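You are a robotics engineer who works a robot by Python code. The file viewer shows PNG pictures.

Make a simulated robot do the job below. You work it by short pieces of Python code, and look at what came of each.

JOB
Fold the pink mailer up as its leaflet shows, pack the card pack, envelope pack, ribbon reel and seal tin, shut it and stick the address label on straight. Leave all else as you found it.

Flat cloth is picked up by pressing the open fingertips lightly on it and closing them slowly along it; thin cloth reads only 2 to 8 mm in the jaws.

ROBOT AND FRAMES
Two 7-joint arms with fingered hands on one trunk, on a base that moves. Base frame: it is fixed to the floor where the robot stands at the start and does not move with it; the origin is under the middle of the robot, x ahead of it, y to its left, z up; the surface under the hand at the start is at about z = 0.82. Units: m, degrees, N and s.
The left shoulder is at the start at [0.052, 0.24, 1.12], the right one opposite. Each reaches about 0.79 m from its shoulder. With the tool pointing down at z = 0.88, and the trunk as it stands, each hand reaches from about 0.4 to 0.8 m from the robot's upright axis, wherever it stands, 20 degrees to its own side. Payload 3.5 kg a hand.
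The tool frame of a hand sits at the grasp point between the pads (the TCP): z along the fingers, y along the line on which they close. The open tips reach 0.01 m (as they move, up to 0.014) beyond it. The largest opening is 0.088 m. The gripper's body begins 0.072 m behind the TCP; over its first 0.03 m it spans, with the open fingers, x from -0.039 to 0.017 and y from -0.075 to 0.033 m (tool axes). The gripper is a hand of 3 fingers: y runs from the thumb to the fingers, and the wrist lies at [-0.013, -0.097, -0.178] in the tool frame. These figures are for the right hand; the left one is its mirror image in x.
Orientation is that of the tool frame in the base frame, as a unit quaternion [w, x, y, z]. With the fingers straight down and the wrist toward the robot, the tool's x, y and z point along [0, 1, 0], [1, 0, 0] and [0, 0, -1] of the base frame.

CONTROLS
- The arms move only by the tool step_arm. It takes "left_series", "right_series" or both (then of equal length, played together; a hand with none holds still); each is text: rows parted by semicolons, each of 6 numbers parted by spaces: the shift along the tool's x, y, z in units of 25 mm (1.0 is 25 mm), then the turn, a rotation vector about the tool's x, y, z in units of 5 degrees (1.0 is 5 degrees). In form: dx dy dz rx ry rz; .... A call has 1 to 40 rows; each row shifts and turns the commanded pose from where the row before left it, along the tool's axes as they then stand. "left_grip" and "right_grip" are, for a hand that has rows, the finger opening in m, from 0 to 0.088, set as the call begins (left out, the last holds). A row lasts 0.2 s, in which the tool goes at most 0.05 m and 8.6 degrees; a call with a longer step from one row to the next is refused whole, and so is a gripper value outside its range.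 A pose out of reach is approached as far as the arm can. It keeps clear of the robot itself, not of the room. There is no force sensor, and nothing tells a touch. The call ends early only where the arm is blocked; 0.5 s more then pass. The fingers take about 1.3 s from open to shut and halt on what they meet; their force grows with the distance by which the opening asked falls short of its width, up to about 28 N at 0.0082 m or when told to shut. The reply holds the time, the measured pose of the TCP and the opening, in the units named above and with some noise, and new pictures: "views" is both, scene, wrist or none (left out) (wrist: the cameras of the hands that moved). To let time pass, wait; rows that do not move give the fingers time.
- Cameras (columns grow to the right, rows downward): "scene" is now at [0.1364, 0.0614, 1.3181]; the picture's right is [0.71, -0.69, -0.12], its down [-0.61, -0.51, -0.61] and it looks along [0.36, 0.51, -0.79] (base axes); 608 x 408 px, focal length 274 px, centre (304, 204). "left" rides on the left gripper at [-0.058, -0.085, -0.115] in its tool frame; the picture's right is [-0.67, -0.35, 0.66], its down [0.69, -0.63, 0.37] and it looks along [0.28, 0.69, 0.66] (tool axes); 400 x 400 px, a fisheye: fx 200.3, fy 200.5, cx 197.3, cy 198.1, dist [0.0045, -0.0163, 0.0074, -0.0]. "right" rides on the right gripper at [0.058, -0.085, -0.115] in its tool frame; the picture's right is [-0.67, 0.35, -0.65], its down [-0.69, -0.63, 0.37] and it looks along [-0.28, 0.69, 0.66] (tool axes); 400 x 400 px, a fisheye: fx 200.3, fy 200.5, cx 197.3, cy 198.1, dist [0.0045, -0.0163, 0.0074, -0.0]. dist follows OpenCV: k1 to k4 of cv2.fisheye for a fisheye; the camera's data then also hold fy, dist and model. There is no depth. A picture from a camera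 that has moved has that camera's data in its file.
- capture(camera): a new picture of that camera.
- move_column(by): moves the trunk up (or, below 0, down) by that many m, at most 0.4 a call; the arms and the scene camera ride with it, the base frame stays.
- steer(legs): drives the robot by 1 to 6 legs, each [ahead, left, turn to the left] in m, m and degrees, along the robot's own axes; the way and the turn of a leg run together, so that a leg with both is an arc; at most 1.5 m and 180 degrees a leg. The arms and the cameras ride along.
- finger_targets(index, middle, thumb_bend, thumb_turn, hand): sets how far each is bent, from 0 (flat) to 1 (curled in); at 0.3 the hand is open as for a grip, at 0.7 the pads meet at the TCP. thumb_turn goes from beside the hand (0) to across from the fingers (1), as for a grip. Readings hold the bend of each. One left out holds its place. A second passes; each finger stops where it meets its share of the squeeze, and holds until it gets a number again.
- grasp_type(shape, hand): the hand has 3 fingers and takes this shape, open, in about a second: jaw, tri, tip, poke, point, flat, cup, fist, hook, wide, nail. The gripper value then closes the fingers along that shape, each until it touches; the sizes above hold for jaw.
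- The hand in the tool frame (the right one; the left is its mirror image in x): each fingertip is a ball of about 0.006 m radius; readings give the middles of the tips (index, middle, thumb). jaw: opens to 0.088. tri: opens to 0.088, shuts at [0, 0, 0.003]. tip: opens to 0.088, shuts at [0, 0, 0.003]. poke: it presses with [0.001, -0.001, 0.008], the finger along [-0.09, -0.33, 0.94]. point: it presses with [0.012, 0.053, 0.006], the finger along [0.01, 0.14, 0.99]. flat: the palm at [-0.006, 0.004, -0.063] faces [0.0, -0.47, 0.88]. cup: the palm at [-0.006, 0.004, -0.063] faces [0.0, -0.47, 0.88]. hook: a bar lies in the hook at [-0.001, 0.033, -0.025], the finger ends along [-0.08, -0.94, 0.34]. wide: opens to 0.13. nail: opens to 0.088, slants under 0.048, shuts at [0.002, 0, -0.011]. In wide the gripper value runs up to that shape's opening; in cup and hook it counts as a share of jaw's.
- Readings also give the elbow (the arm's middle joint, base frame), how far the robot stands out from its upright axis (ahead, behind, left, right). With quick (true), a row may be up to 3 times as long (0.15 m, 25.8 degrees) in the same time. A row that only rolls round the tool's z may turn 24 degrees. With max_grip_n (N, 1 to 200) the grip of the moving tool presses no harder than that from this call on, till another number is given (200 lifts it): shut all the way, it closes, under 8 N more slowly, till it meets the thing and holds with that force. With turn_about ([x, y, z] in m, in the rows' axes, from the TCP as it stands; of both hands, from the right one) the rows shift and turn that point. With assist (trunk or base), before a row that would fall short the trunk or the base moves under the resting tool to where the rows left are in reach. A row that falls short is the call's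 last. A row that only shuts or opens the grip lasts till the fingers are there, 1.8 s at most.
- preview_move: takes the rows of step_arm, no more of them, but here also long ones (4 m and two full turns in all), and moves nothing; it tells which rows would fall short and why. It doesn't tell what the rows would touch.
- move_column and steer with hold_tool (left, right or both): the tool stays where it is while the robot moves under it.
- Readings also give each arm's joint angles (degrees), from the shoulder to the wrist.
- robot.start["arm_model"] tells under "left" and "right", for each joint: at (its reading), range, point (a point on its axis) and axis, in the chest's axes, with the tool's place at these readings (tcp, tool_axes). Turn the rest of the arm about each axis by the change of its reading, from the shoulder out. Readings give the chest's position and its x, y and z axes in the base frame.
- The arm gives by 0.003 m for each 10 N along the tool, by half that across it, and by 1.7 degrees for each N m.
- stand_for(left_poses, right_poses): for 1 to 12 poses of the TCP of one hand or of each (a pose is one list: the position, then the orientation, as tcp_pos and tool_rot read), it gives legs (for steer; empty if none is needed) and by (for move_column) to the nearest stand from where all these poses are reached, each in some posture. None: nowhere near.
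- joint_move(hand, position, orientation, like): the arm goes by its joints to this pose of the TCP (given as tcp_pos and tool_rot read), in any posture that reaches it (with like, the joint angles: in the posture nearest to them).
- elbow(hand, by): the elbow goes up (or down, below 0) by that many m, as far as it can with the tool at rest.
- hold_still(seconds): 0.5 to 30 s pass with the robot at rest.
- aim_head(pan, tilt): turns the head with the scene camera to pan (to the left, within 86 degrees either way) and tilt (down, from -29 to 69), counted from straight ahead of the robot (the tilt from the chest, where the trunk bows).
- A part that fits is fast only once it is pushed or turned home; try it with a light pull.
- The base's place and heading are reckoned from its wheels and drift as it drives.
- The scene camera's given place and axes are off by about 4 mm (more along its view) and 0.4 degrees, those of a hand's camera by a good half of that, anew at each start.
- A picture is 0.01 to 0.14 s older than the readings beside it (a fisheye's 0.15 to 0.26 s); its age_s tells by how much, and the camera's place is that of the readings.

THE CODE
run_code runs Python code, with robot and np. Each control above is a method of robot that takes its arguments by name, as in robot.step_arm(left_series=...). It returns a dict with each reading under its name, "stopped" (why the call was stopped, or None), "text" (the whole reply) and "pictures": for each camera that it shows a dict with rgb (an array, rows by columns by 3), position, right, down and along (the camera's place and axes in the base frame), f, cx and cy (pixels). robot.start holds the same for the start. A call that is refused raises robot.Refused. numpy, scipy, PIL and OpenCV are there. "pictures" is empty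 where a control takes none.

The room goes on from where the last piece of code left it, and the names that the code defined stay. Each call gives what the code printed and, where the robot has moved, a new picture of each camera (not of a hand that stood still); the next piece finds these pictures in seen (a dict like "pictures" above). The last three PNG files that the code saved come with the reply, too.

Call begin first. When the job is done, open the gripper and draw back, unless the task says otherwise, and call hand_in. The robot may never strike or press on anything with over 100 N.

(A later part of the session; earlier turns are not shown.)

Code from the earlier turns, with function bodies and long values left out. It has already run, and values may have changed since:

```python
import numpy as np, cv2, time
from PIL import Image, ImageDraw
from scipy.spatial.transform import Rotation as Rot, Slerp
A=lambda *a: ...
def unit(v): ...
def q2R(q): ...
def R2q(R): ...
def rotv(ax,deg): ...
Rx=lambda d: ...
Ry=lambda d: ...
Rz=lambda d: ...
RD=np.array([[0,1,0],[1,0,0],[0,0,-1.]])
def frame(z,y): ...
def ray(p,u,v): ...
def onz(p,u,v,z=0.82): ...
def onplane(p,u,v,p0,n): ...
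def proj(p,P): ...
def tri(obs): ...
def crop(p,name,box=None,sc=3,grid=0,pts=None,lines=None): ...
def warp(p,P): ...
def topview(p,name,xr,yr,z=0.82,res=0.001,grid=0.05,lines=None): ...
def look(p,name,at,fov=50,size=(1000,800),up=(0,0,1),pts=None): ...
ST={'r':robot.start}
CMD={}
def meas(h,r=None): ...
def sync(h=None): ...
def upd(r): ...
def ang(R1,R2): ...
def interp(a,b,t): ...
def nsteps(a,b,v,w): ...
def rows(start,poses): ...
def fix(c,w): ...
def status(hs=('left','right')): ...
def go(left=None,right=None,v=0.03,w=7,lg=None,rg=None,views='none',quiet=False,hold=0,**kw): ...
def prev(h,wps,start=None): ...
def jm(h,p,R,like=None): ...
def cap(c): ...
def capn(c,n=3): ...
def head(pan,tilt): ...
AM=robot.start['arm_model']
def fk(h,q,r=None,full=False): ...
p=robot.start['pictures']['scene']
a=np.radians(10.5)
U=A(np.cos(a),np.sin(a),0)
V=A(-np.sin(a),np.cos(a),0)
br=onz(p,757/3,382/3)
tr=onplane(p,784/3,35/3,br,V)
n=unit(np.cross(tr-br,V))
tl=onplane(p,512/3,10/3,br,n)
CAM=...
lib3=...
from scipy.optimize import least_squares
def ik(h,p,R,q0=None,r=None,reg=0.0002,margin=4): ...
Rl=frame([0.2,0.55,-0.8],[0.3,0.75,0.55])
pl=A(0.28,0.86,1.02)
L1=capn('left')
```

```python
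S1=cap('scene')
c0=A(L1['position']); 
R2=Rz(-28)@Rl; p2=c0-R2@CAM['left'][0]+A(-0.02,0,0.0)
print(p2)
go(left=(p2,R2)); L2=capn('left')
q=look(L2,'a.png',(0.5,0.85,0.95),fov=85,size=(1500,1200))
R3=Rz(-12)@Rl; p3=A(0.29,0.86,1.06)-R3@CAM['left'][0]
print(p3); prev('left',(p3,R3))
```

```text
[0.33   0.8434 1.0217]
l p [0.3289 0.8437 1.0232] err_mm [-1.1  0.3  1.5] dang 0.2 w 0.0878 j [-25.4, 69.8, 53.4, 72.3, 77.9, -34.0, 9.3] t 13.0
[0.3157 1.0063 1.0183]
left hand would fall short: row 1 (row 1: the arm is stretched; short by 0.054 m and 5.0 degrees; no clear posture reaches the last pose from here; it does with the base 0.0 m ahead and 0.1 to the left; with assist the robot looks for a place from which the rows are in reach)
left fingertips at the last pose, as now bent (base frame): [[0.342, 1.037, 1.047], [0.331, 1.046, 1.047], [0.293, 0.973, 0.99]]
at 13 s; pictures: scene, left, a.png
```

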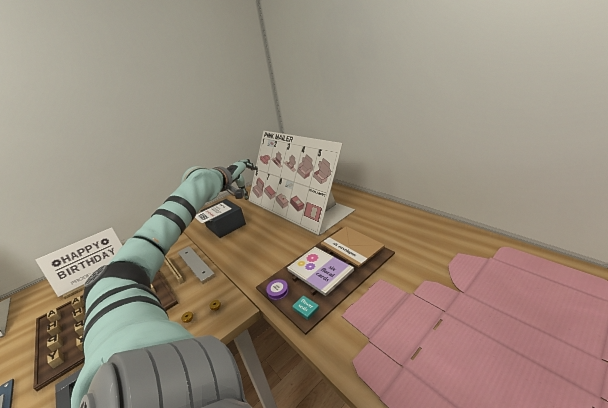

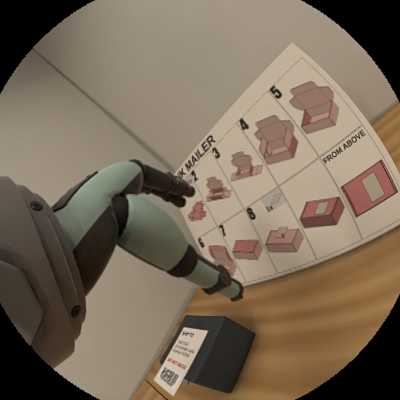

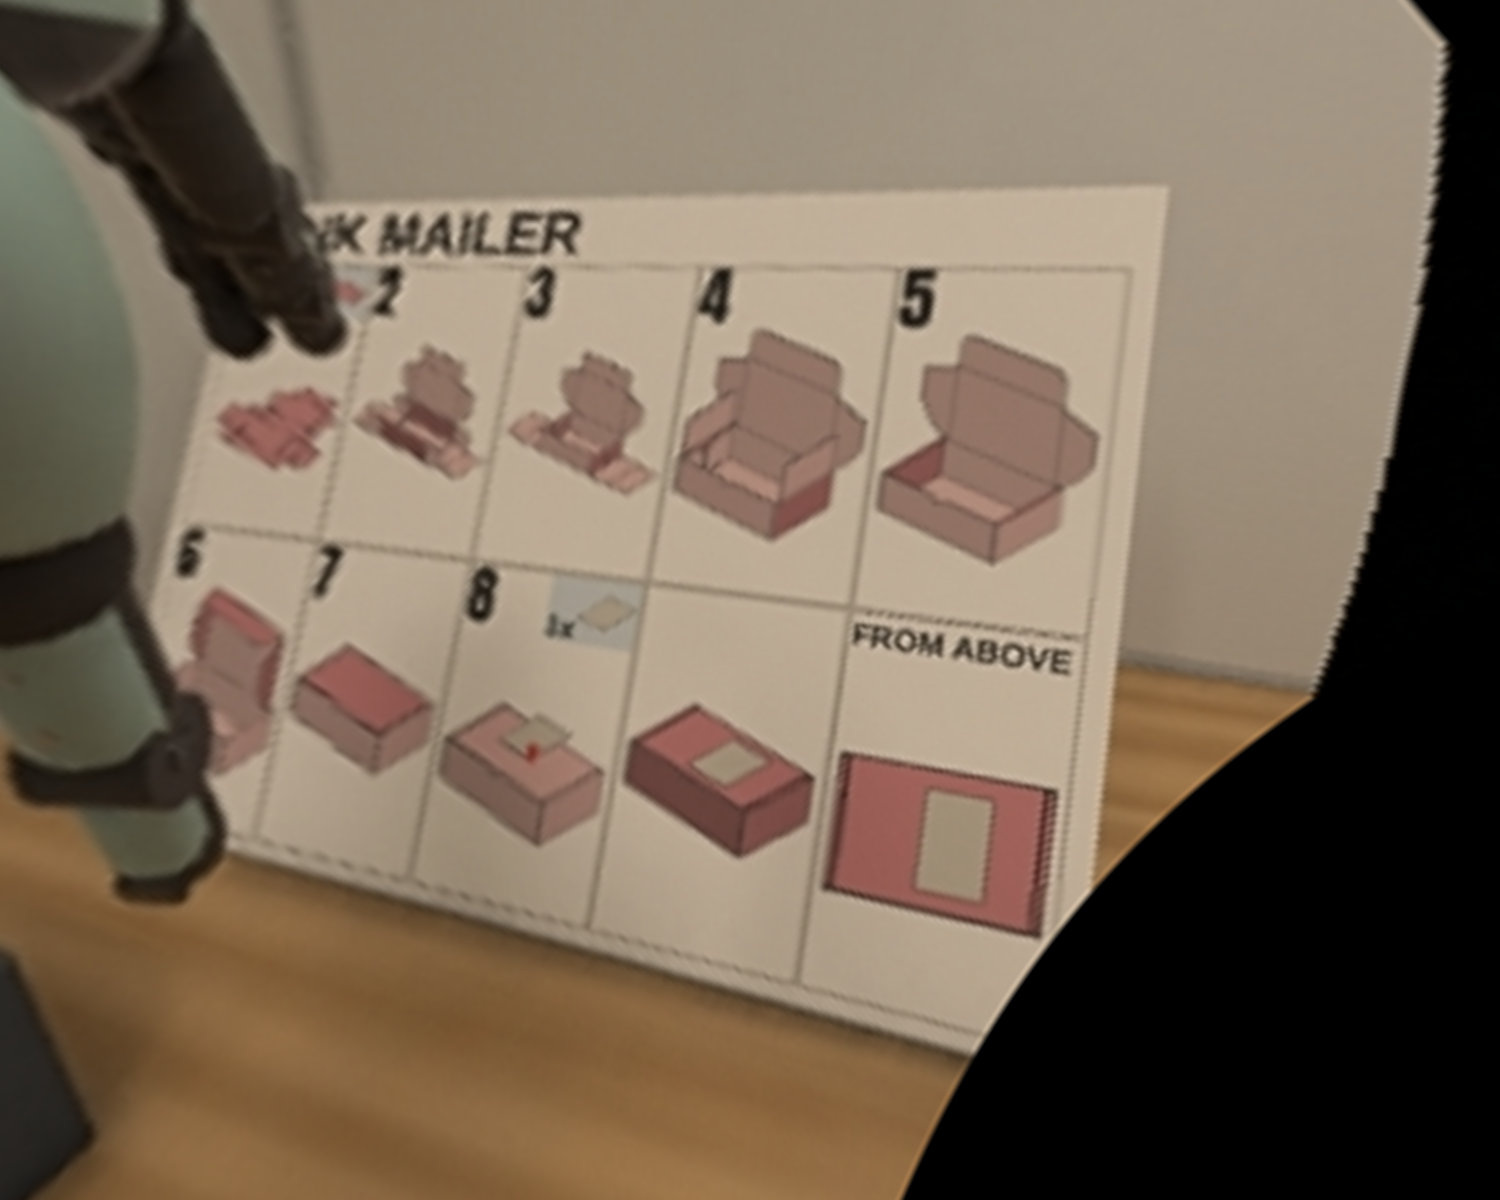

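```python
S2=cap('scene')
q1=look(L1,None,(0.49,0.92,0.95),fov=85,size=(1500,1200)); q2=look(L2,None,(0.5,0.85,0.95),fov=85,size=(1500,1200))
TL,e1=tri([(q1,484,230),(S2,263,130.5)]); TR,e2=tri([(q2,1168,186),(S2,342,143)]); BL,e3=tri([(q1,314,768),(S1,246.5,199.5)])
print(TL,e1,TR,e2,BL,e3)
ex=unit(TR-TL); ey=BL-TL; ey=unit(ey-ex*(ey@ex))
def planeview(p,o,ex,ey,w,h,res):
    a,b=np.meshgrid(np.arange(0,w,res),np.arange(0,h,res)); return warp(p,o+a[...,None]*ex+b[...,None]*ey)
im=planeview(L2,TL-0.01*ex-0.01*ey,ex,ey,0.46,0.33,0.0003); Image.fromarray(im).save('a.png')
im=planeview(L1,TL-0.01*ex-0.01*ey,ex,ey,0.46,0.33,0.0003); Image.fromarray(im).save('b.png')
crop(L2,'c.png',(135,300,275,400),sc=8,grid=10)
```

```text
[0.5032 1.1224 1.0881] [0.0009523376839385018, 0.000952337683938522] [0.607  0.7464 1.0846] [0.0027735606951234527, 0.002773560695123132] [0.4272 1.3782 0.6904] [0.0055564204407212, 0.005556420440721176]
at 13 s; pictures: a.png, b.png, c.png
```

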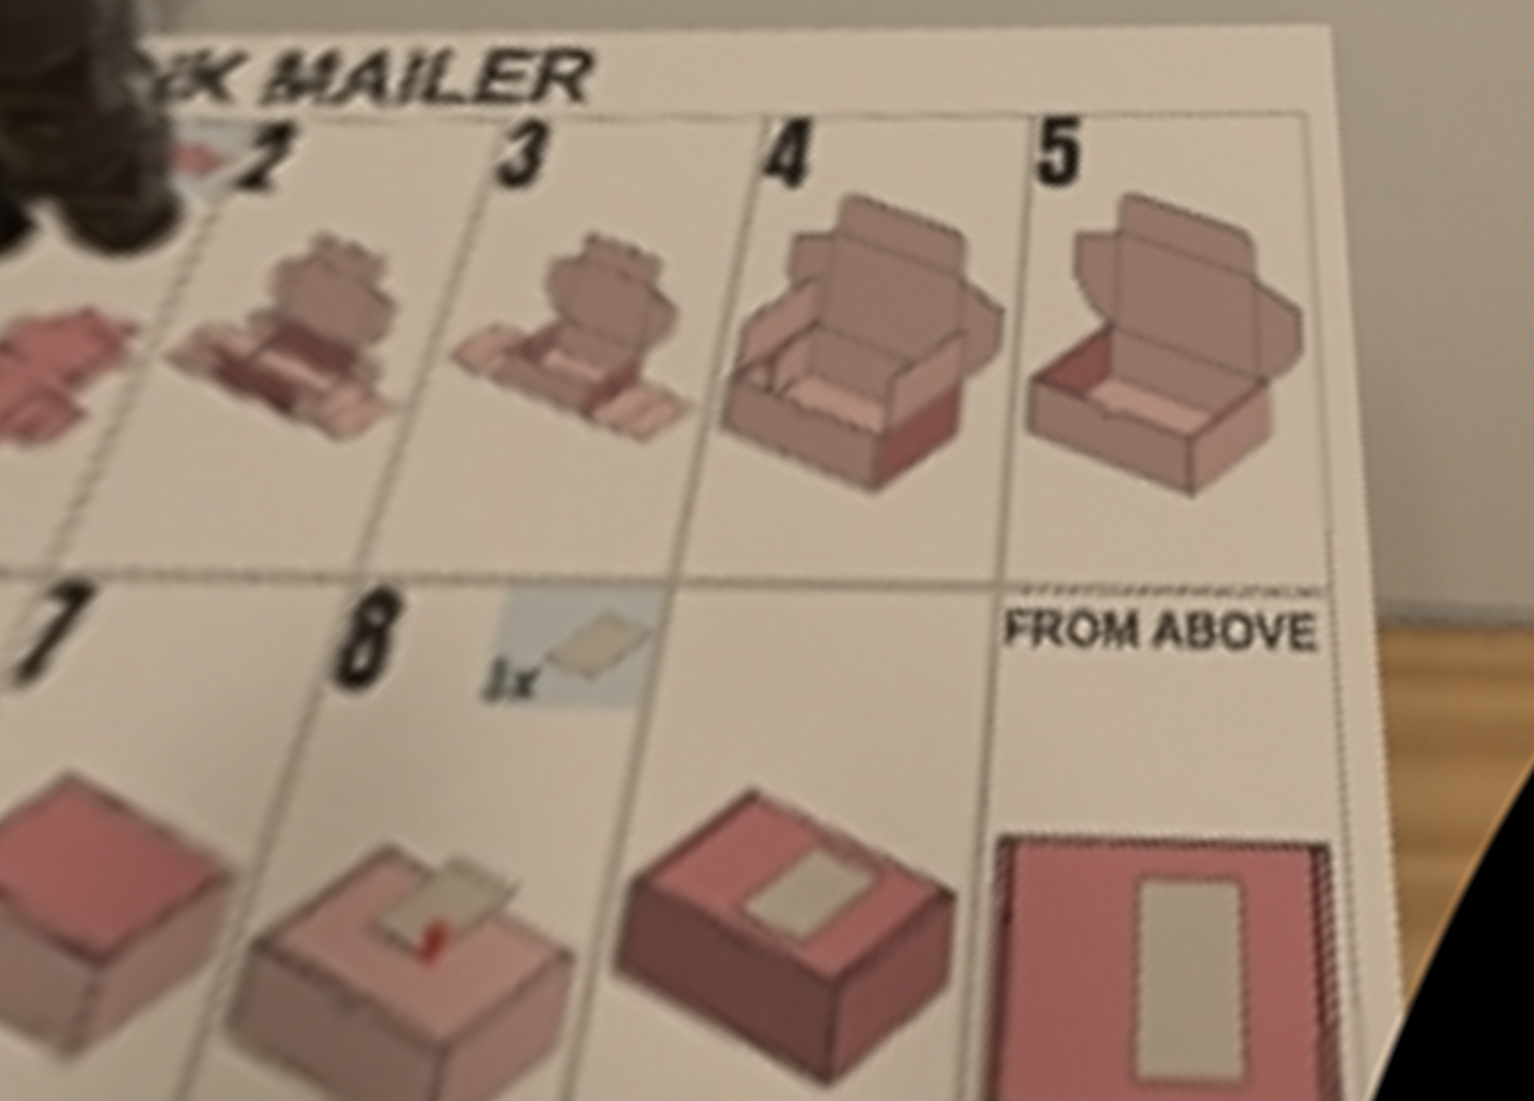

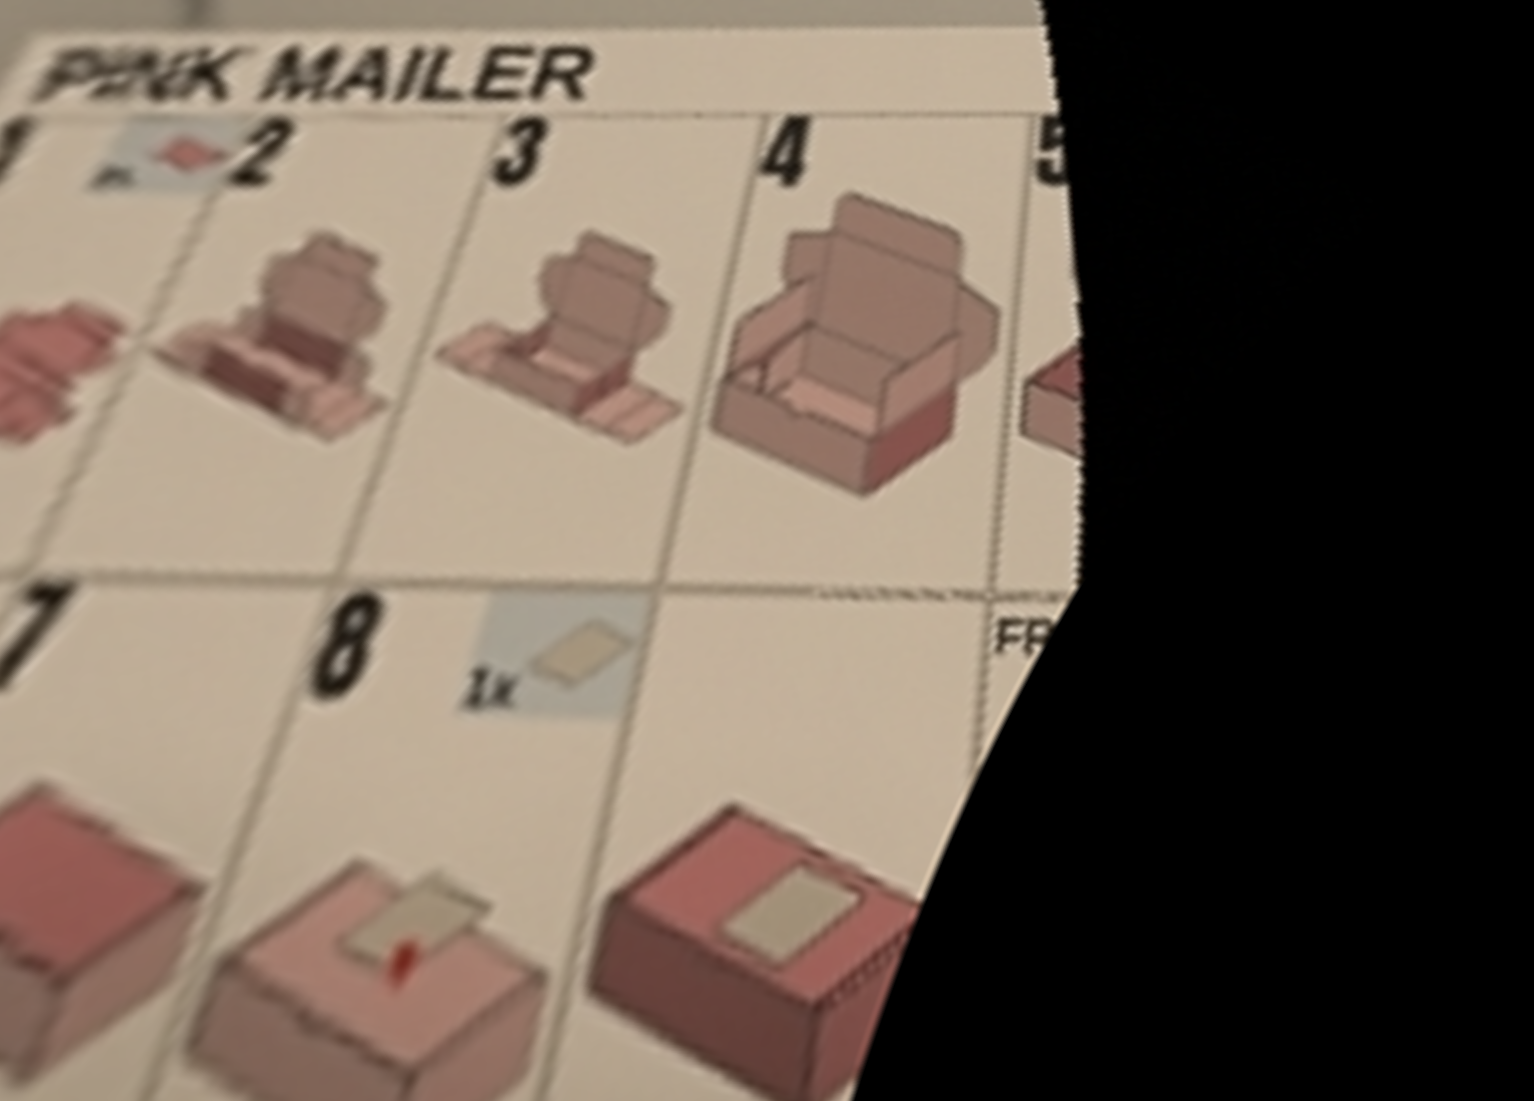

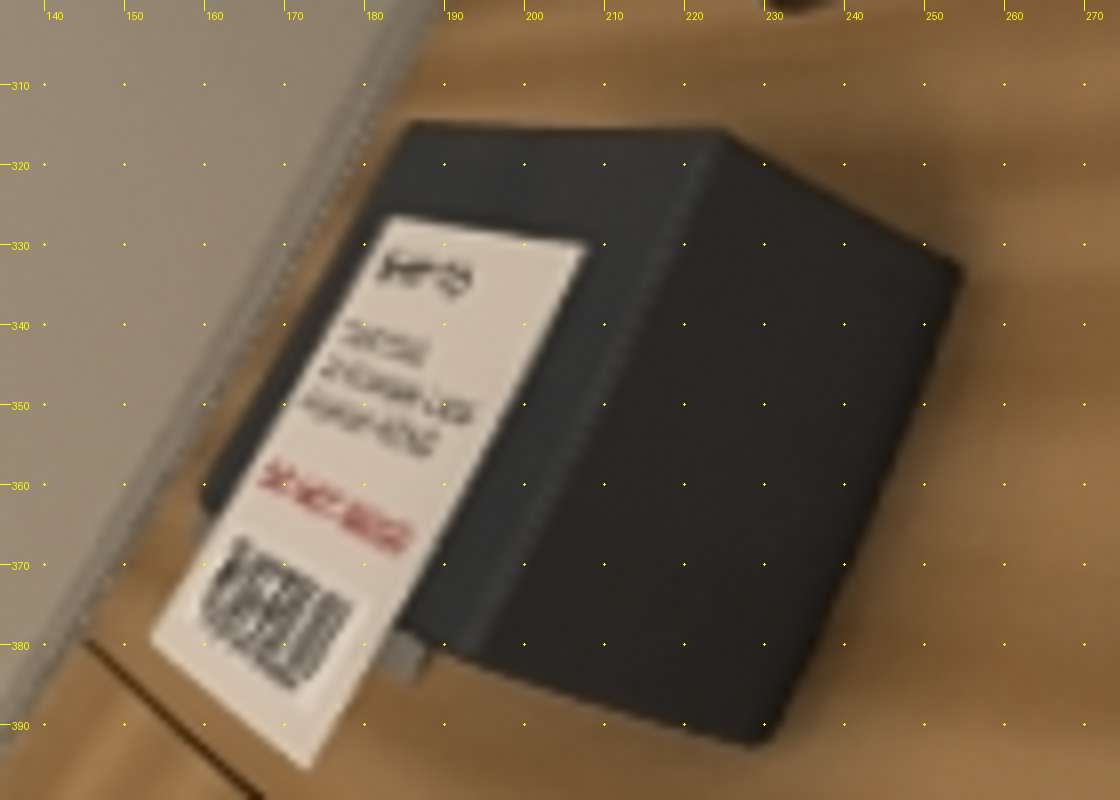

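```python
go(left=[(A(0.30,0.70,1.07),Rz(30)@RD),(A(0.40,0.55,1.06),Rz(10)@RD)])
r=upd(robot.move_column(by=0.10)); sync(); print(r['chest position'],r['chest axes'],r['trunk travel left (down, up)']); status()
d=-0.03*U+0.086*V
r=upd(robot.steer(legs=[[float(d[0]),float(d[1]),0],[0,0,10.5]])); sync(); print(r['robot x, y, heading']); status()
S=head(0,50)
```

```text
l p [0.399  0.5497 1.0623] err_mm [-1.  -0.3  2.3] dang 0.2 w 0.0879 j [-42.2, 90.6, 66.9, 102.2, 114.6, -82.1, 38.4] t 16.2
[-0.0092, 0.0004, 1.227] [[0.9979, 0.0, -0.0647], [0.0, 1.0, -0.0006], [0.0647, 0.0006, 0.9979]] [-0.3, 0.155]
l p [0.3997 0.5497 1.1616] err_mm [0. 0. 0.] dang 0.0 w 0.0879 j [-20.6, 93.1, 40.5, 98.3, 111.1, -83.4, 39.5] t 18.0
r p [ 0.4773 -0.3001  1.1296] err_mm [0. 0. 0.] dang 0.0 w 0.0875 j [75.7, 89.9, -60.9, 119.5, -128.5, 78.5, -147.9] t 18.0
[-0.0435, 0.0794, 10.6]
l p [0.2469 0.6915 1.1635] err_mm [0. 0. 0.] dang 0.0 w 0.0879 j [-20.7, 93.3, 40.6, 98.3, 111.4, -83.7, 39.6] t 20.0
r p [ 0.4809 -0.1277  1.1292] err_mm [0. 0. 0.] dang 0.0 w 0.0875 j [75.9, 90.0, -60.9, 119.4, -128.2, 78.7, -148.2] t 20.0
at 22 s; pictures: scene, right, left
```

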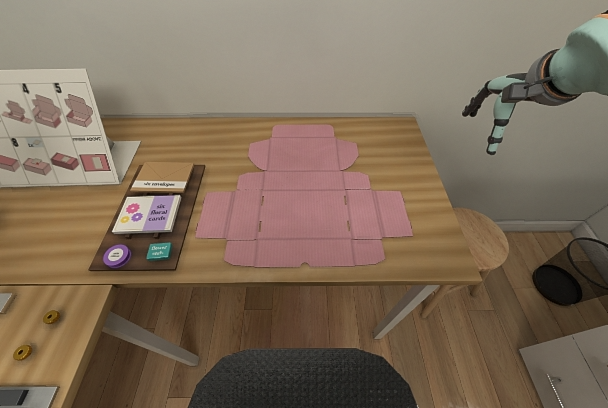

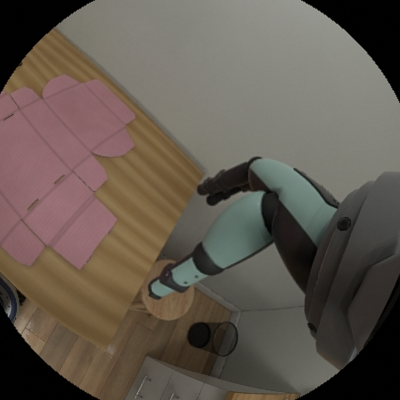

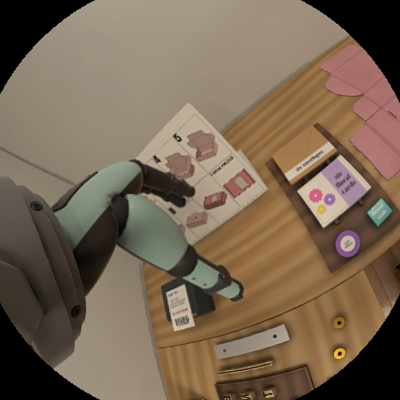

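```python
lib4=r'''
WO=A(-0.0435,0.0794,0); WR=Rz(10.6)
toW=lambda p: WR.T@(np.array(p,float)-WO)
toB=lambda p: WR@np.array(p,float)+WO
def picW(p):
    if p.get('W'): return p
    p=dict(p); p['position']=toW(p['position'])
    for k in('right','down','along'): p[k]=WR.T@np.array(p[k])
    p['W']=True; return p
def upd(r):
    if not r.get('W'):
        for h in('left','right'):
            if h+'_tcp_pos' in r:
                r[h+'_tcp_pos']=toW(r[h+'_tcp_pos']); r[h+'_tool_rot']=R2q(WR.T@q2R(r[h+'_tool_rot'])); r[h+'_elbow']=toW(r[h+'_elbow'])
        if 'chest position' in r:
            r['chest position']=toW(r['chest position']); r['chest axes']=(WR.T@np.array(r['chest axes']).T).T
        r['pictures']={k:picW(v) for k,v in r.get('pictures',{}).items()}
        r['W']=True
    if 'left_tcp_pos' in r: ST['r']=r
    if r.get('stopped'): print('STOPPED:',r['stopped'])
    return r
def jm(h,p,R,like=None):
    a=dict(hand=h,position=[float(x) for x in toB(p)],orientation=R2q(WR@R))
    if like is not None: a['like']=[float(x) for x in like]
    r=upd(robot.joint_move(**a)); CMD[h]=(np.array(p,float),R)
    if r.get('stopped'): sync(h)
    status([h]); return r
def prev(h,wps):
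    c=CMD[h]; ps=[]
    for x in (wps if isinstance(wps,list) else [wps]): c=fix(c,x); ps.append(c)
    r=robot.preview_move(**{h+'_series':rows(CMD[h],ps)}); t=r['text'].split('\n')[0]; print(t); return 'every row' in t
def shape(h,s): return upd(robot.grasp_type(shape=s,hand=h))
def ft(h,**k): return upd(robot.finger_targets(hand=h,**k))
def tips(h,r=None):
    r=r or ST['r']; p,R=meas(h,r); return np.array(r[h+'_fingertips'])@R.T+p
'''
open('lib4.py','w').write(lib4); exec(lib4)
r=upd(robot.hold_still(seconds=0.5)); sync(); status()
S=capn('scene',4); print(S['position'])
topview(S,'a.png',(0.28,0.95),(-0.42,0.55),res=0.0006)
```

```text
l p [0.3981 0.5514 1.1622] err_mm [0. 0. 0.] dang 0.0 w 0.0879 j [-20.7, 93.2, 40.7, 98.3, 111.4, -83.7, 39.7] t 22.2
r p [ 0.4754 -0.2985  1.1308] err_mm [0. 0. 0.] dang 0.0 w 0.0875 j [75.9, 90.0, -60.8, 119.5, -128.2, 78.7, -148.2] t 22.2
[0.1001 0.0028 1.4261]
at 22 s; pictures: scene, a.png
```

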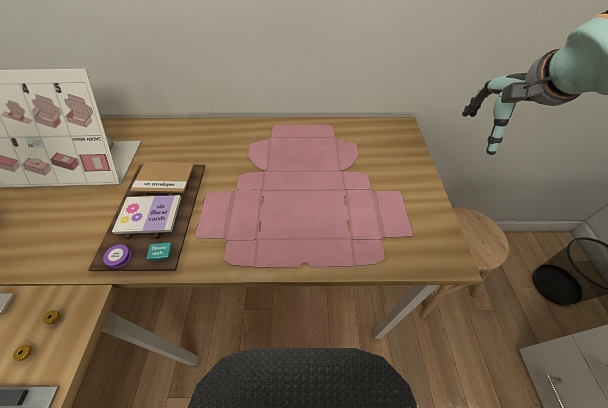

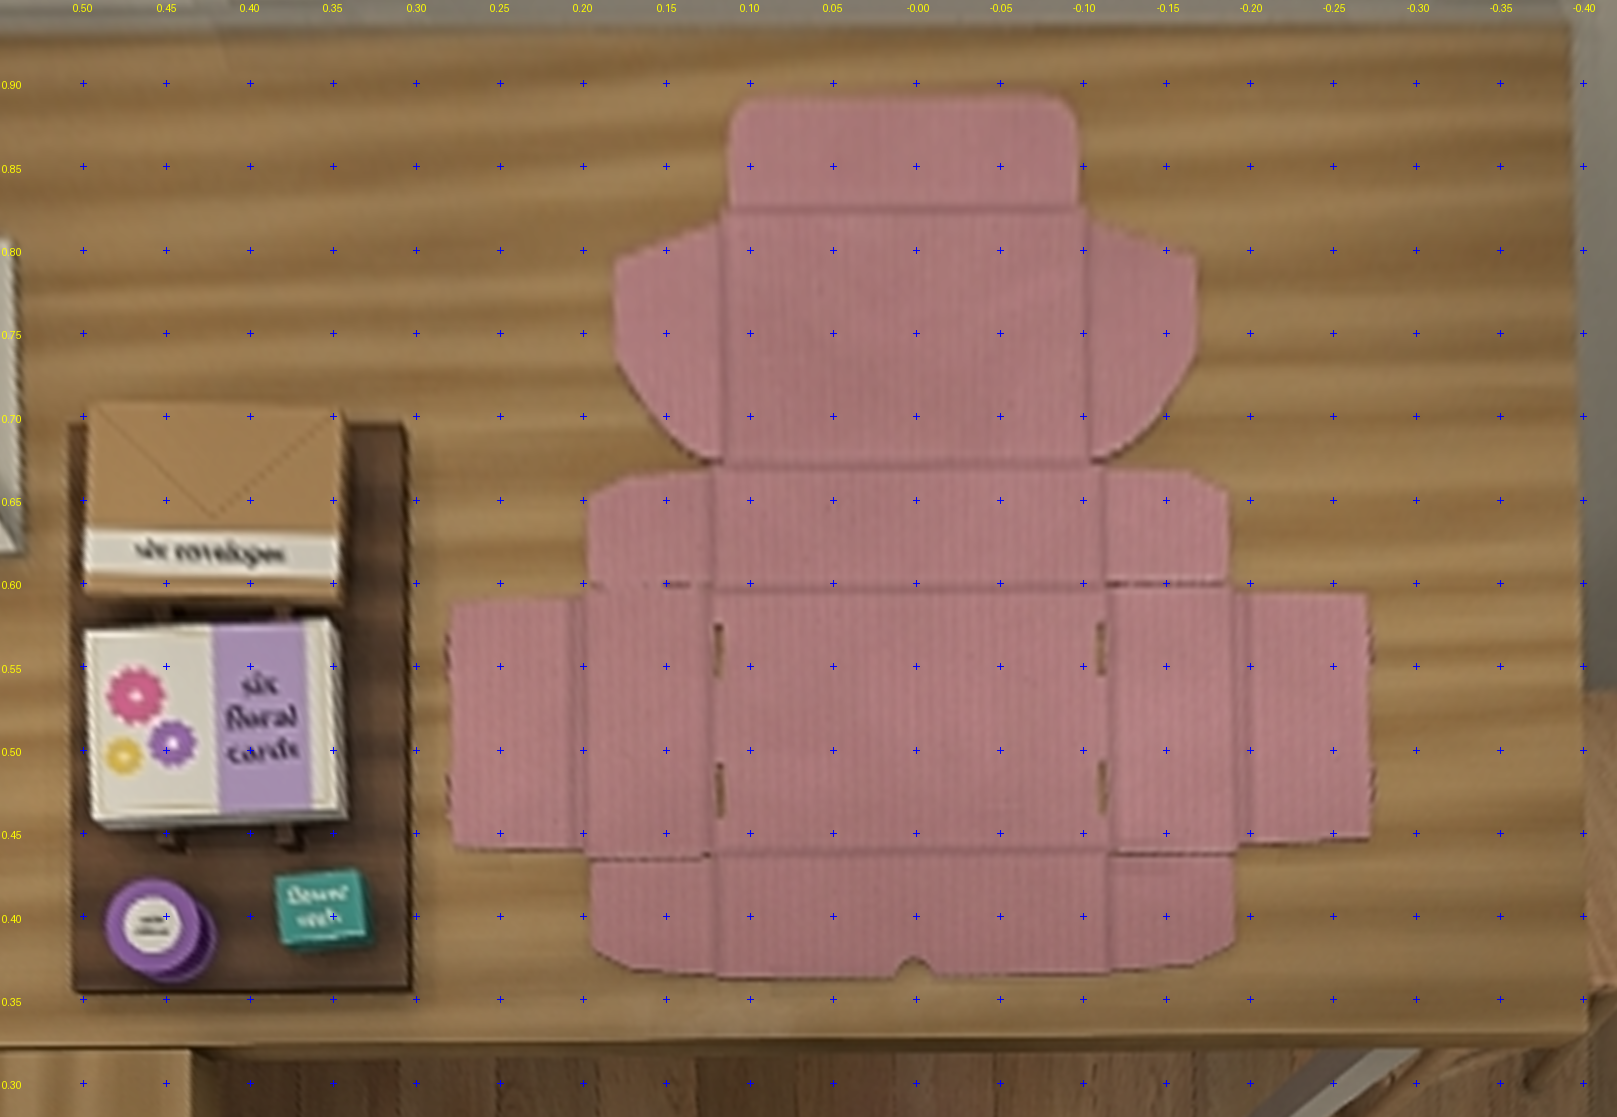

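```python
rng=np.random.default_rng(0)
def iks(h,p,R,n=14):
    m=np.array(AM[h]['range']); out=[]
    for i in range(n):
        q0=m[:,0]+(m[:,1]-m[:,0])*(0.2+0.6*rng.random(7))
        q,e=ik(h,p,R,q0)
        if e<1e-3: out.append((np.round(q),np.round(fk(h,q,full=True)[2][3],2)))
    return out
for h,s in(('left',1),('right',-1)):
    for q,e in iks(h,A(0.5,s*0.12,0.86),Rz(-s*30)@RD): print(h,q,e)
prev('right',[(A(0.5,-0.12,0.98),Rz(30)@RD),(A(0.5,-0.12,0.86),Rz(30)@RD)])
prev('left',[(A(0.5,0.12,0.98),Rz(-30)@RD),(A(0.5,0.12,0.86),Rz(-30)@RD)])
```

```text
left [ 74.  50. -96.  98.  49. -41.  75.] [0.3  0.39 1.19]
left [  44.   42.  -54.   97. -158.   64. -166.] [0.24 0.4  1.07]
left [ 25. -19.  16.  96.  30. -97.  -8.] [0.15 0.14 0.96]
left [ 24.   8. -11.  96.  46. -91.  18.] [0.16 0.27 0.95]
left [  66.   50.  -85.   98. -152.   47. -137.] [0.29 0.4  1.16]
left [  73.   50.  -96.   98. -152.   41. -127.] [0.3  0.39 1.19]
left [  84.   47. -111.   98. -155.   34. -108.] [0.32 0.37 1.23]
left [ 25.  13. -15.  96.  48. -89.  21.] [0.17 0.29 0.96]
left [ 49.  45. -61.  97.  56. -60.  52.] [0.25 0.4  1.09]
left [ 28.  21. -24.  96.  52. -84.  29.] [0.18 0.33 0.98]
right [ 23.   7.  -9.  96.  46. -92.  16.] [ 0.16 -0.26  0.95]
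right [ 25.  16. -18.  96.  50. -88.  23.] [ 0.17 -0.3   0.96]
right [ 25.  14. -16.  96.  49. -88.  22.] [ 0.17 -0.29  0.96]
right [  80.   49. -105.   98.   46.  -36.   82.] [ 0.31 -0.38  1.21]
right [ 49.  46. -61.  98.  56. -60.  52.] [ 0.25 -0.4   1.09]
right [ 23. -10.   6.  96.  36. -97.   1.] [ 0.15 -0.18  0.95]
right [ 27.  21. -24.  97.  52. -84.  28.] [ 0.18 -0.32  0.97]
right [ 57.  49. -74.  98.  55. -53.  59.] [ 0.27 -0.41  1.12]
every row is in reach
every row is in reach
at 22 s; pictures: scene
```

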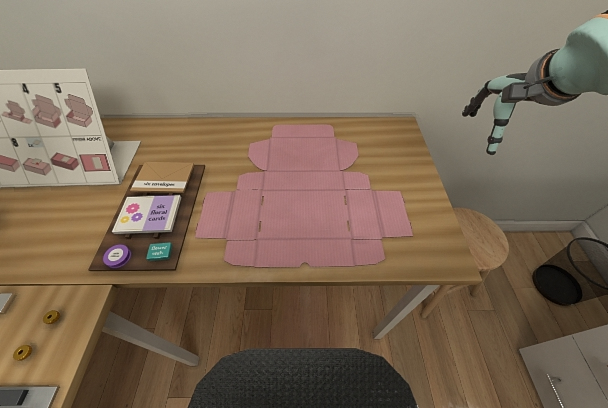

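```python
QN=[45,45,-50,105,60,-65,50]
for h,s in(('right',-1),('left',1)):
    P=A(0.50,s*0.24,1.04); R=Rz(-s*20)@RD
    q,e=ik(h,P,R,QN); print(q,e)
    try: jm(h,P,R,like=q)
    except robot.Refused as ex: print(ex)
for h in('left','right'): r=shape(h,'nail'); print(r[h+'_fingertips'],r[h+'_bend'])
```

```text
[ 49.1175  67.5237 -37.6862 112.4201  85.6112 -80.5663  54.7804] 3.997738612221873e-06
r p [ 0.4994 -0.2383  1.0397] err_mm [-0.6  1.7 -0.3] dang 0.3 w 0.0877 j [49.1, 68.5, -38.5, 113.3, 85.1, -79.4, 55.2] t 25.9
[ 49.42    67.0878 -38.2242 112.3361  85.2421 -80.4438  55.1285] 3.73144692591729e-06
l p [0.4988 0.2401 1.0394] err_mm [-1.2  0.1 -0.6] dang 0.4 w 0.0879 j [49.9, 68.2, -39.1, 113.7, 85.0, -80.0, 56.5] t 28.7
[[0.0002, 0.0476, 0.0024], [0.0082, -0.0036, -0.0348], [-0.0008, -0.0499, 0.0006]] [0.31, 0.9, 0.33, 0.97]
[[0.0002, 0.0484, 0.0019], [-0.0082, -0.0028, -0.0349], [-0.0001, -0.0502, 0.0012]] [0.31, 0.9, 0.33, 0.97]
at 31 s; pictures: scene, right, left
```

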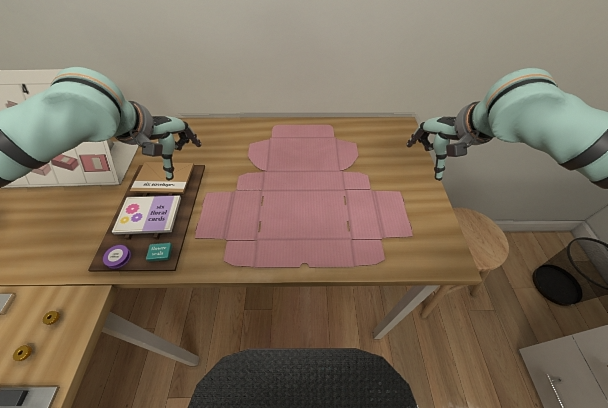

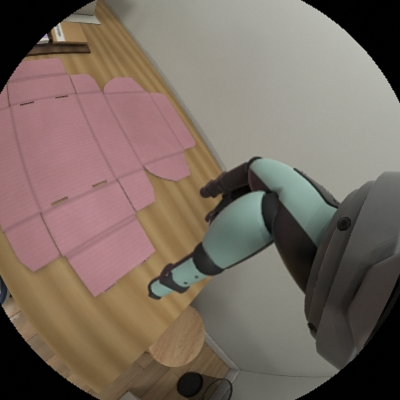

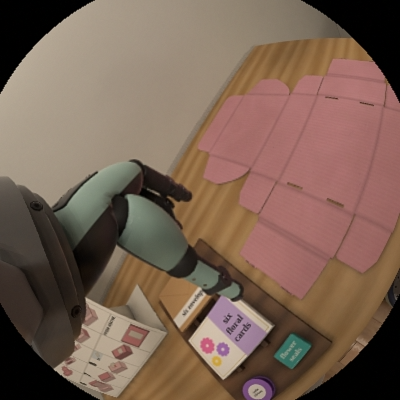

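```python
def frx(x,j):
    x=unit(x); j=np.array(j,float); j=unit(j-x*(j@x)); k=np.cross(x,j)  # j=0.6y+0.8z ; k = 0.6z-0.8y
    y=0.6*j-0.8*k; z=0.8*j+0.6*k; return np.column_stack([x,y,z])
Rv=frx([-0.75,0,0.66],[0.3,0.9,0.3]); Pv=A(0.33,0.05,1.24)
print(Rv, np.linalg.det(Rv)); 
ok=prev('right',[(A(0.45,-0.05,1.15),Rz(60)@RD),(Pv,Rv)])
```

```text
[[-0.7507  0.647  -0.1337]
 [ 0.      0.2024  0.9793]
 [ 0.6606  0.7352 -0.1519]] 0.9999999999999998
every row is in reach
at 31 s; pictures: scene
```

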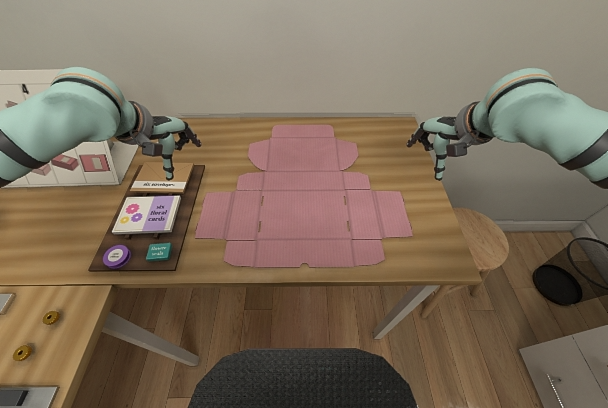

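```python
go(left=(A(0.48,0.33,1.04),None))
go(right=[(A(0.45,-0.05,1.15),Rz(60)@RD),(Pv,Rv)])
def toolview(p,h,label='',res=0.0004,yr=(-0.11,0.11),zr=(-0.13,0.03)):
    P,R=meas(h); ys=np.arange(yr[0],yr[1],res); zs=np.arange(zr[0],zr[1],res)
    Y,Z=np.meshgrid(ys,zs); I=Image.fromarray(warp(p,P+Y[...,None]*R[:,1]+Z[...,None]*R[:,2])); D=ImageDraw.Draw(I)
    T=lambda y,z:((y-yr[0])/res,(z-zr[0])/res)
    for y in np.arange(-0.1,0.101,0.02):
        for z in np.arange(-0.12,0.021,0.02):
            X,Yy=T(y,z); D.ellipse([X-1,Yy-1,X+1,Yy+1],fill=(255,0,0) if abs(y)+abs(z)<1e-6 else (255,255,0))
    for t in ST['r'][h+'_fingertips']:
        X,Yy=T(t[1],t[2]); k=0.006/res; D.ellipse([X-k,Yy-k,X+k,Yy+k],outline=(0,255,0))
    D.text((5,5),label,fill=(255,0,0)); return np.array(I)
head(0,40)
ims=[]
def snapT(label):
    p=capn('scene',2); ims.append(toolview(p,'right',label)); print(label,ST['r']['right_fingertips'],ST['r']['right_bend'],ST['r']['right_width'])
snapT('nail open')
for g in(0.048,0.025,0.0):
    go(right=(None,None),rg=g,quiet=True); snapT('nail %g'%g)
shape('right','jaw'); snapT('jaw'); go(right=(None,None),rg=0,quiet=True); snapT('jaw0')
for s in('poke','point','flat'):
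    shape('right',s); snapT(s)
Image.fromarray(np.vstack([np.hstack(ims[i:i+3]) for i in(0,3,6)])).save('a.png')
```

```text
l p [0.4801 0.3289 1.0404] err_mm [ 0.1 -1.1  0.4] dang 0.2 w 0.086 j [37.7, 81.9, -31.1, 112.3, 92.7, -67.3, 39.0] t 32.0
r p [0.3287 0.05   1.2392] err_mm [-1.3 -0.  -0.8] dang 0.3 w 0.086 j [29.4, 18.4, -22.6, 134.7, 73.2, -39.4, 43.4] t 36.5
nail open [[0.0002, 0.0484, 0.0019], [-0.0086, -0.0037, -0.0404], [-0.0001, -0.0502, 0.0012]] [0.31, 0.93, 0.3, 0.97] 0.086
nail 0.048 [[-0.0001, 0.03, -0.0107], [-0.0086, -0.0037, -0.0404], [0.0002, -0.0307, -0.0117]] [0.55, 0.93, 0.38, 1.0] 0.0482
nail 0.025 [[0.0027, 0.0173, -0.0112], [-0.0067, -0.0028, -0.039], [0.0008, -0.0195, -0.0108]] [0.7, 0.93, 0.5, 1.0] 0.0252
nail 0 [[0.0033, 0.0028, -0.0093], [-0.0064, -0.0026, -0.0402], [0.0012, -0.006, -0.0111]] [0.76, 0.93, 0.55, 1.0] 0.0
jaw [[0.0041, 0.0454, 0.0022], [-0.0089, 0.0406, 0.0036], [0.0001, -0.0471, 0.0019]] [0.34, 0.38, 0.34, 0.98] 0.0779
jaw0 [[0.0049, 0.0327, 0.0025], [-0.0093, 0.0021, 0.0028], [0.0007, -0.0017, 0.0017]] [0.47, 0.71, 0.72, 1.0] 0.0083
poke [[0.0021, 0.0042, 0.0027], [-0.0075, -0.0032, -0.0342], [0.0089, 0.0021, -0.0333]] [0.7, 0.9, 1.0, 0.94] 0.0
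point [[0.0123, 0.0553, -0.0012], [-0.0078, -0.0057, -0.0458], [0.0154, 0.0294, -0.0228]] [0.27, 0.98, 1.0, 0.67] 0.0
flat [[0.0103, 0.0787, -0.0188], [-0.0096, 0.0806, -0.0078], [0.0364, 0.047, -0.0387]] [0.02, 0.07, 0.34, 0.11] 0.0804
at 53 s; pictures: scene, right, left, a.png
```

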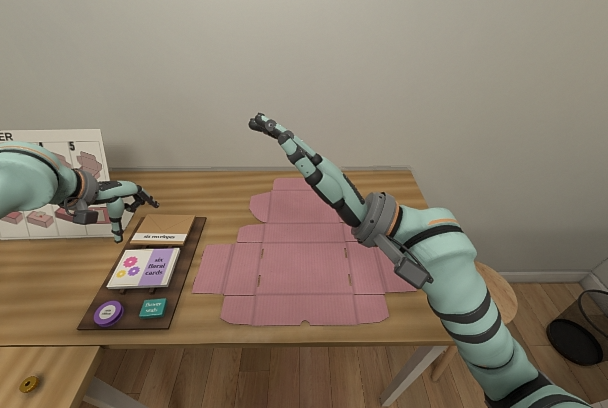

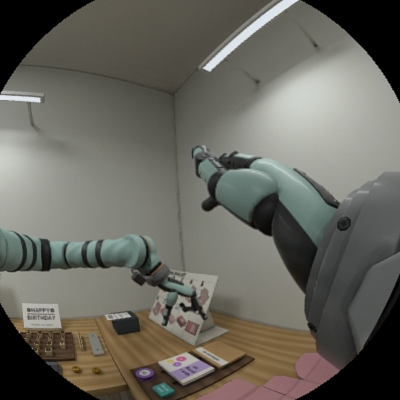

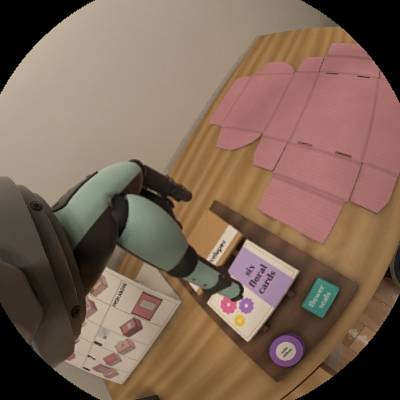

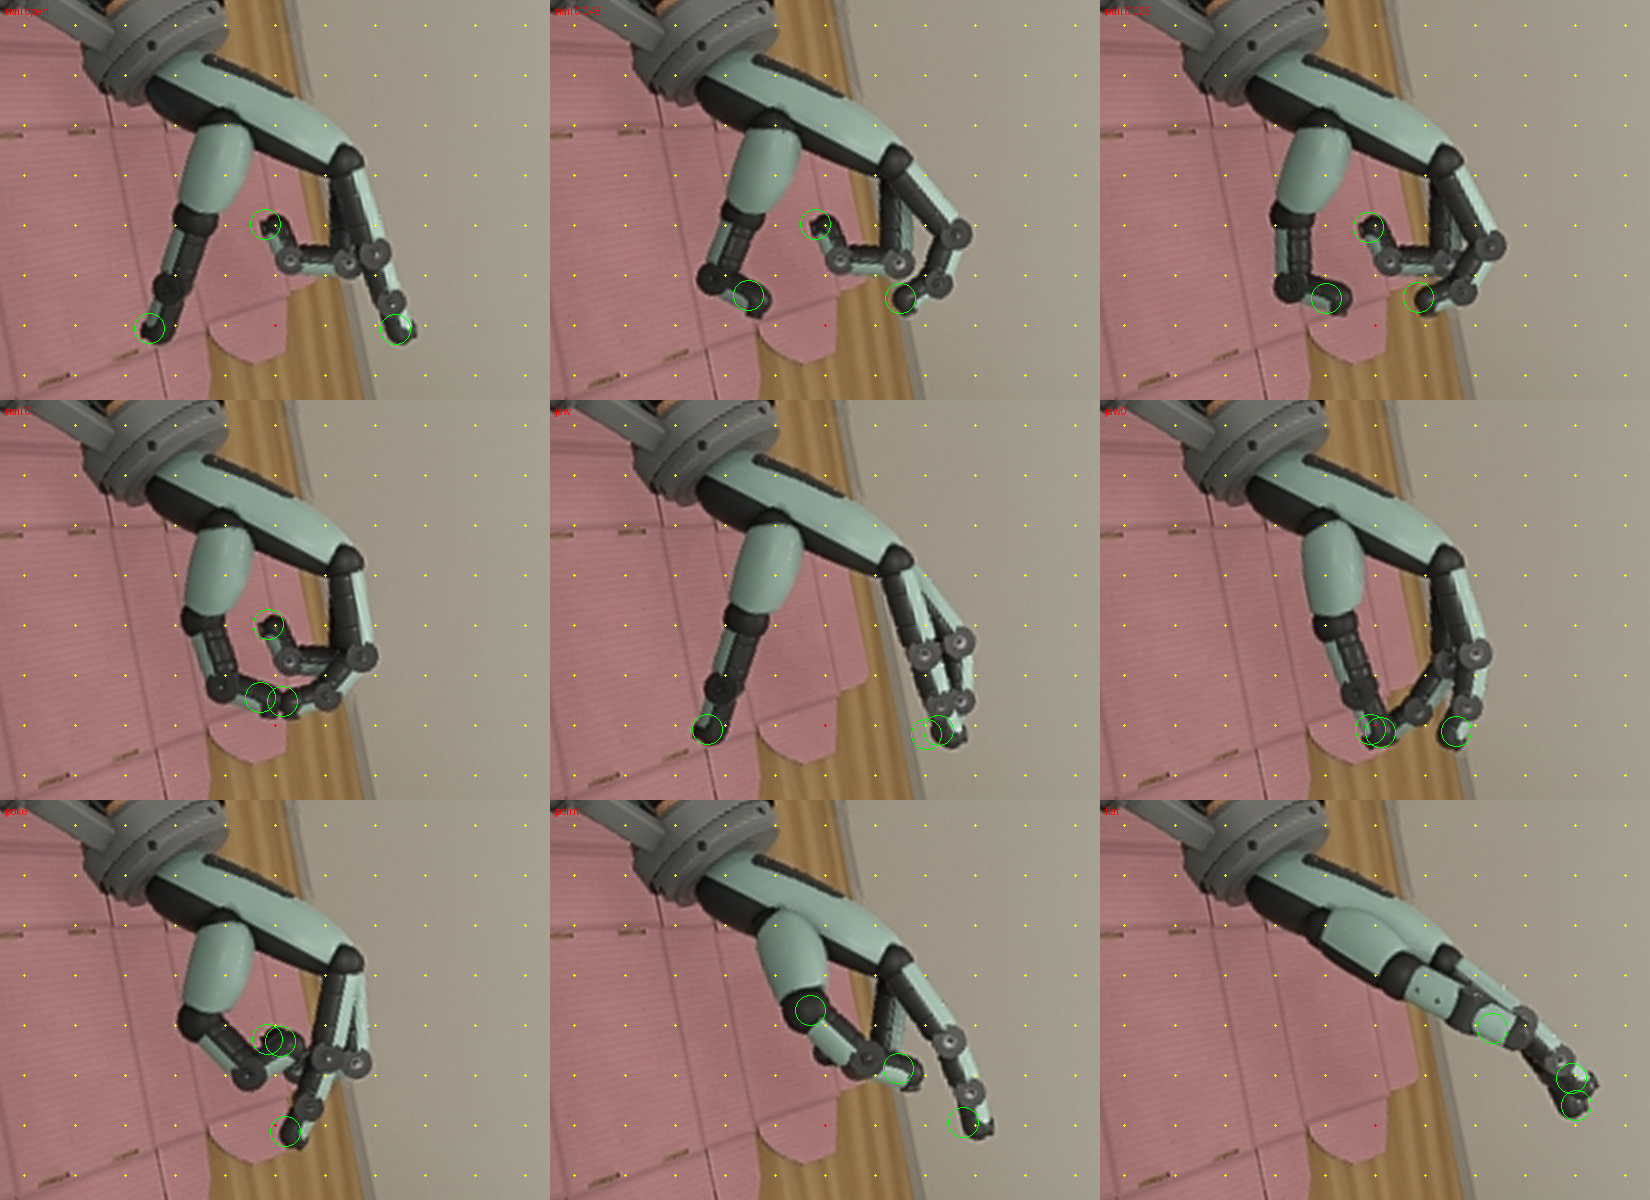

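```python
shape('right','nail'); upd(robot.hold_still(seconds=1.0))
go(right=[(A(0.45,-0.08,1.12),Rz(50)@RD),(A(0.42,-0.10,0.95),RD)],rg=0.04)
head(0,58)
Rn=Ry(-12)@RD   # index side raised
print(Rn)
def tipw(h,i): return tips(h)[i]
def place(h,i,P,R):
    t=np.array(ST['r'][h+'_fingertips'][i]); return (np.array(P,float)-R@t,R)
print(ST['r']['right_fingertips'])
go(right=place('right',2,A(0.345,-0.06,0.86),Rn)); print(tips('right'))
```

```text
r p [ 0.4198 -0.1006  0.95  ] err_mm [-0.2 -0.6  0. ] dang 0.1 w 0.0417 j [53.9, 45.7, -62.0, 125.9, 65.8, -112.4, 118.7] t 59.7
[[ 0.      0.9781  0.2079]
 [ 1.      0.      0.    ]
 [ 0.      0.2079 -0.9781]]
[[-0.0004, 0.0266, -0.011], [-0.008, -0.0025, -0.0391], [-0.0003, -0.0262, -0.011]]
r p [ 0.3731 -0.0601  0.8547] err_mm [ 0.2 -0.4  0. ] dang 0.2 w 0.0415 j [42.9, 34.5, -79.2, 121.6, 31.4, -112.9, 129.1] t 62.2
[[ 0.3969 -0.0604  0.871 ]
 [ 0.3626 -0.0679  0.8925]
 [ 0.3452 -0.0603  0.86  ]]
at 62 s; pictures: scene, right
```

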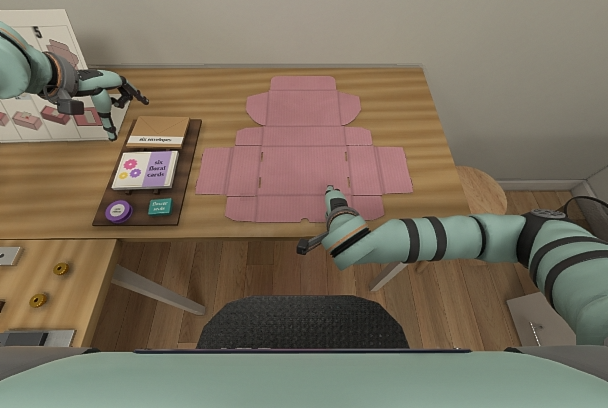

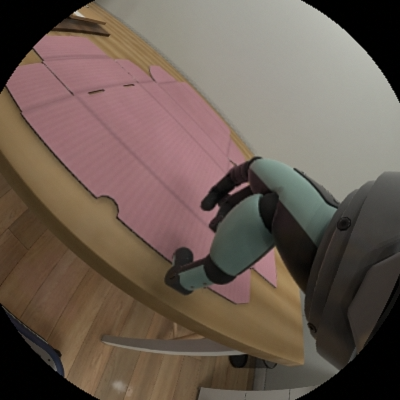

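```python
def probe(h,d,step,n,i=2,thr=0.0012,verbose=True):
    d=unit(d); t0=np.array(ST['r'][h+'_fingertips'][i]); e0=meas(h)[0]-CMD[h][0]
    for k in range(n):
        go(**{h:(CMD[h][0]+d*step,None)},quiet=True,hold=1)
        p,R=meas(h); t=np.array(ST['r'][h+'_fingertips'][i])
        tw=p+R@t; tc=CMD[h][0]+CMD[h][1]@t0
        lag=-(tw-tc)@d
        if verbose: print('cmd',tc,'tip',tw,'lag %.1f'%(lag*1000),'arm %.1f'%(-(p-CMD[h][0])@d*1000),'fing',np.round((t-t0)*1000,1))
        if lag>thr or ST['fail']: break
    return tw
go(right=(CMD['right'][0]-A(0,0,0.022),None),v=0.01)
tw=probe('right',[0,0,-1],0.002,10,thr=0.002)
p=capn('right',2); crop(p,'a.png',(100,170,280,330),sc=7)
```

```text
r p [ 0.3734 -0.0606  0.8337] err_mm [ 0.5 -0.9  1. ] dang 0.3 w 0.0415 j [42.3, 34.0, -81.3, 118.0, 27.6, -108.8, 129.0] t 63.2
cmd [ 0.345 -0.06   0.836] tip [ 0.3448 -0.0604  0.838 ] lag 2.0 arm 2.0 fing [0. 0. 0.]
at 64 s; pictures: scene, right, a.png
```

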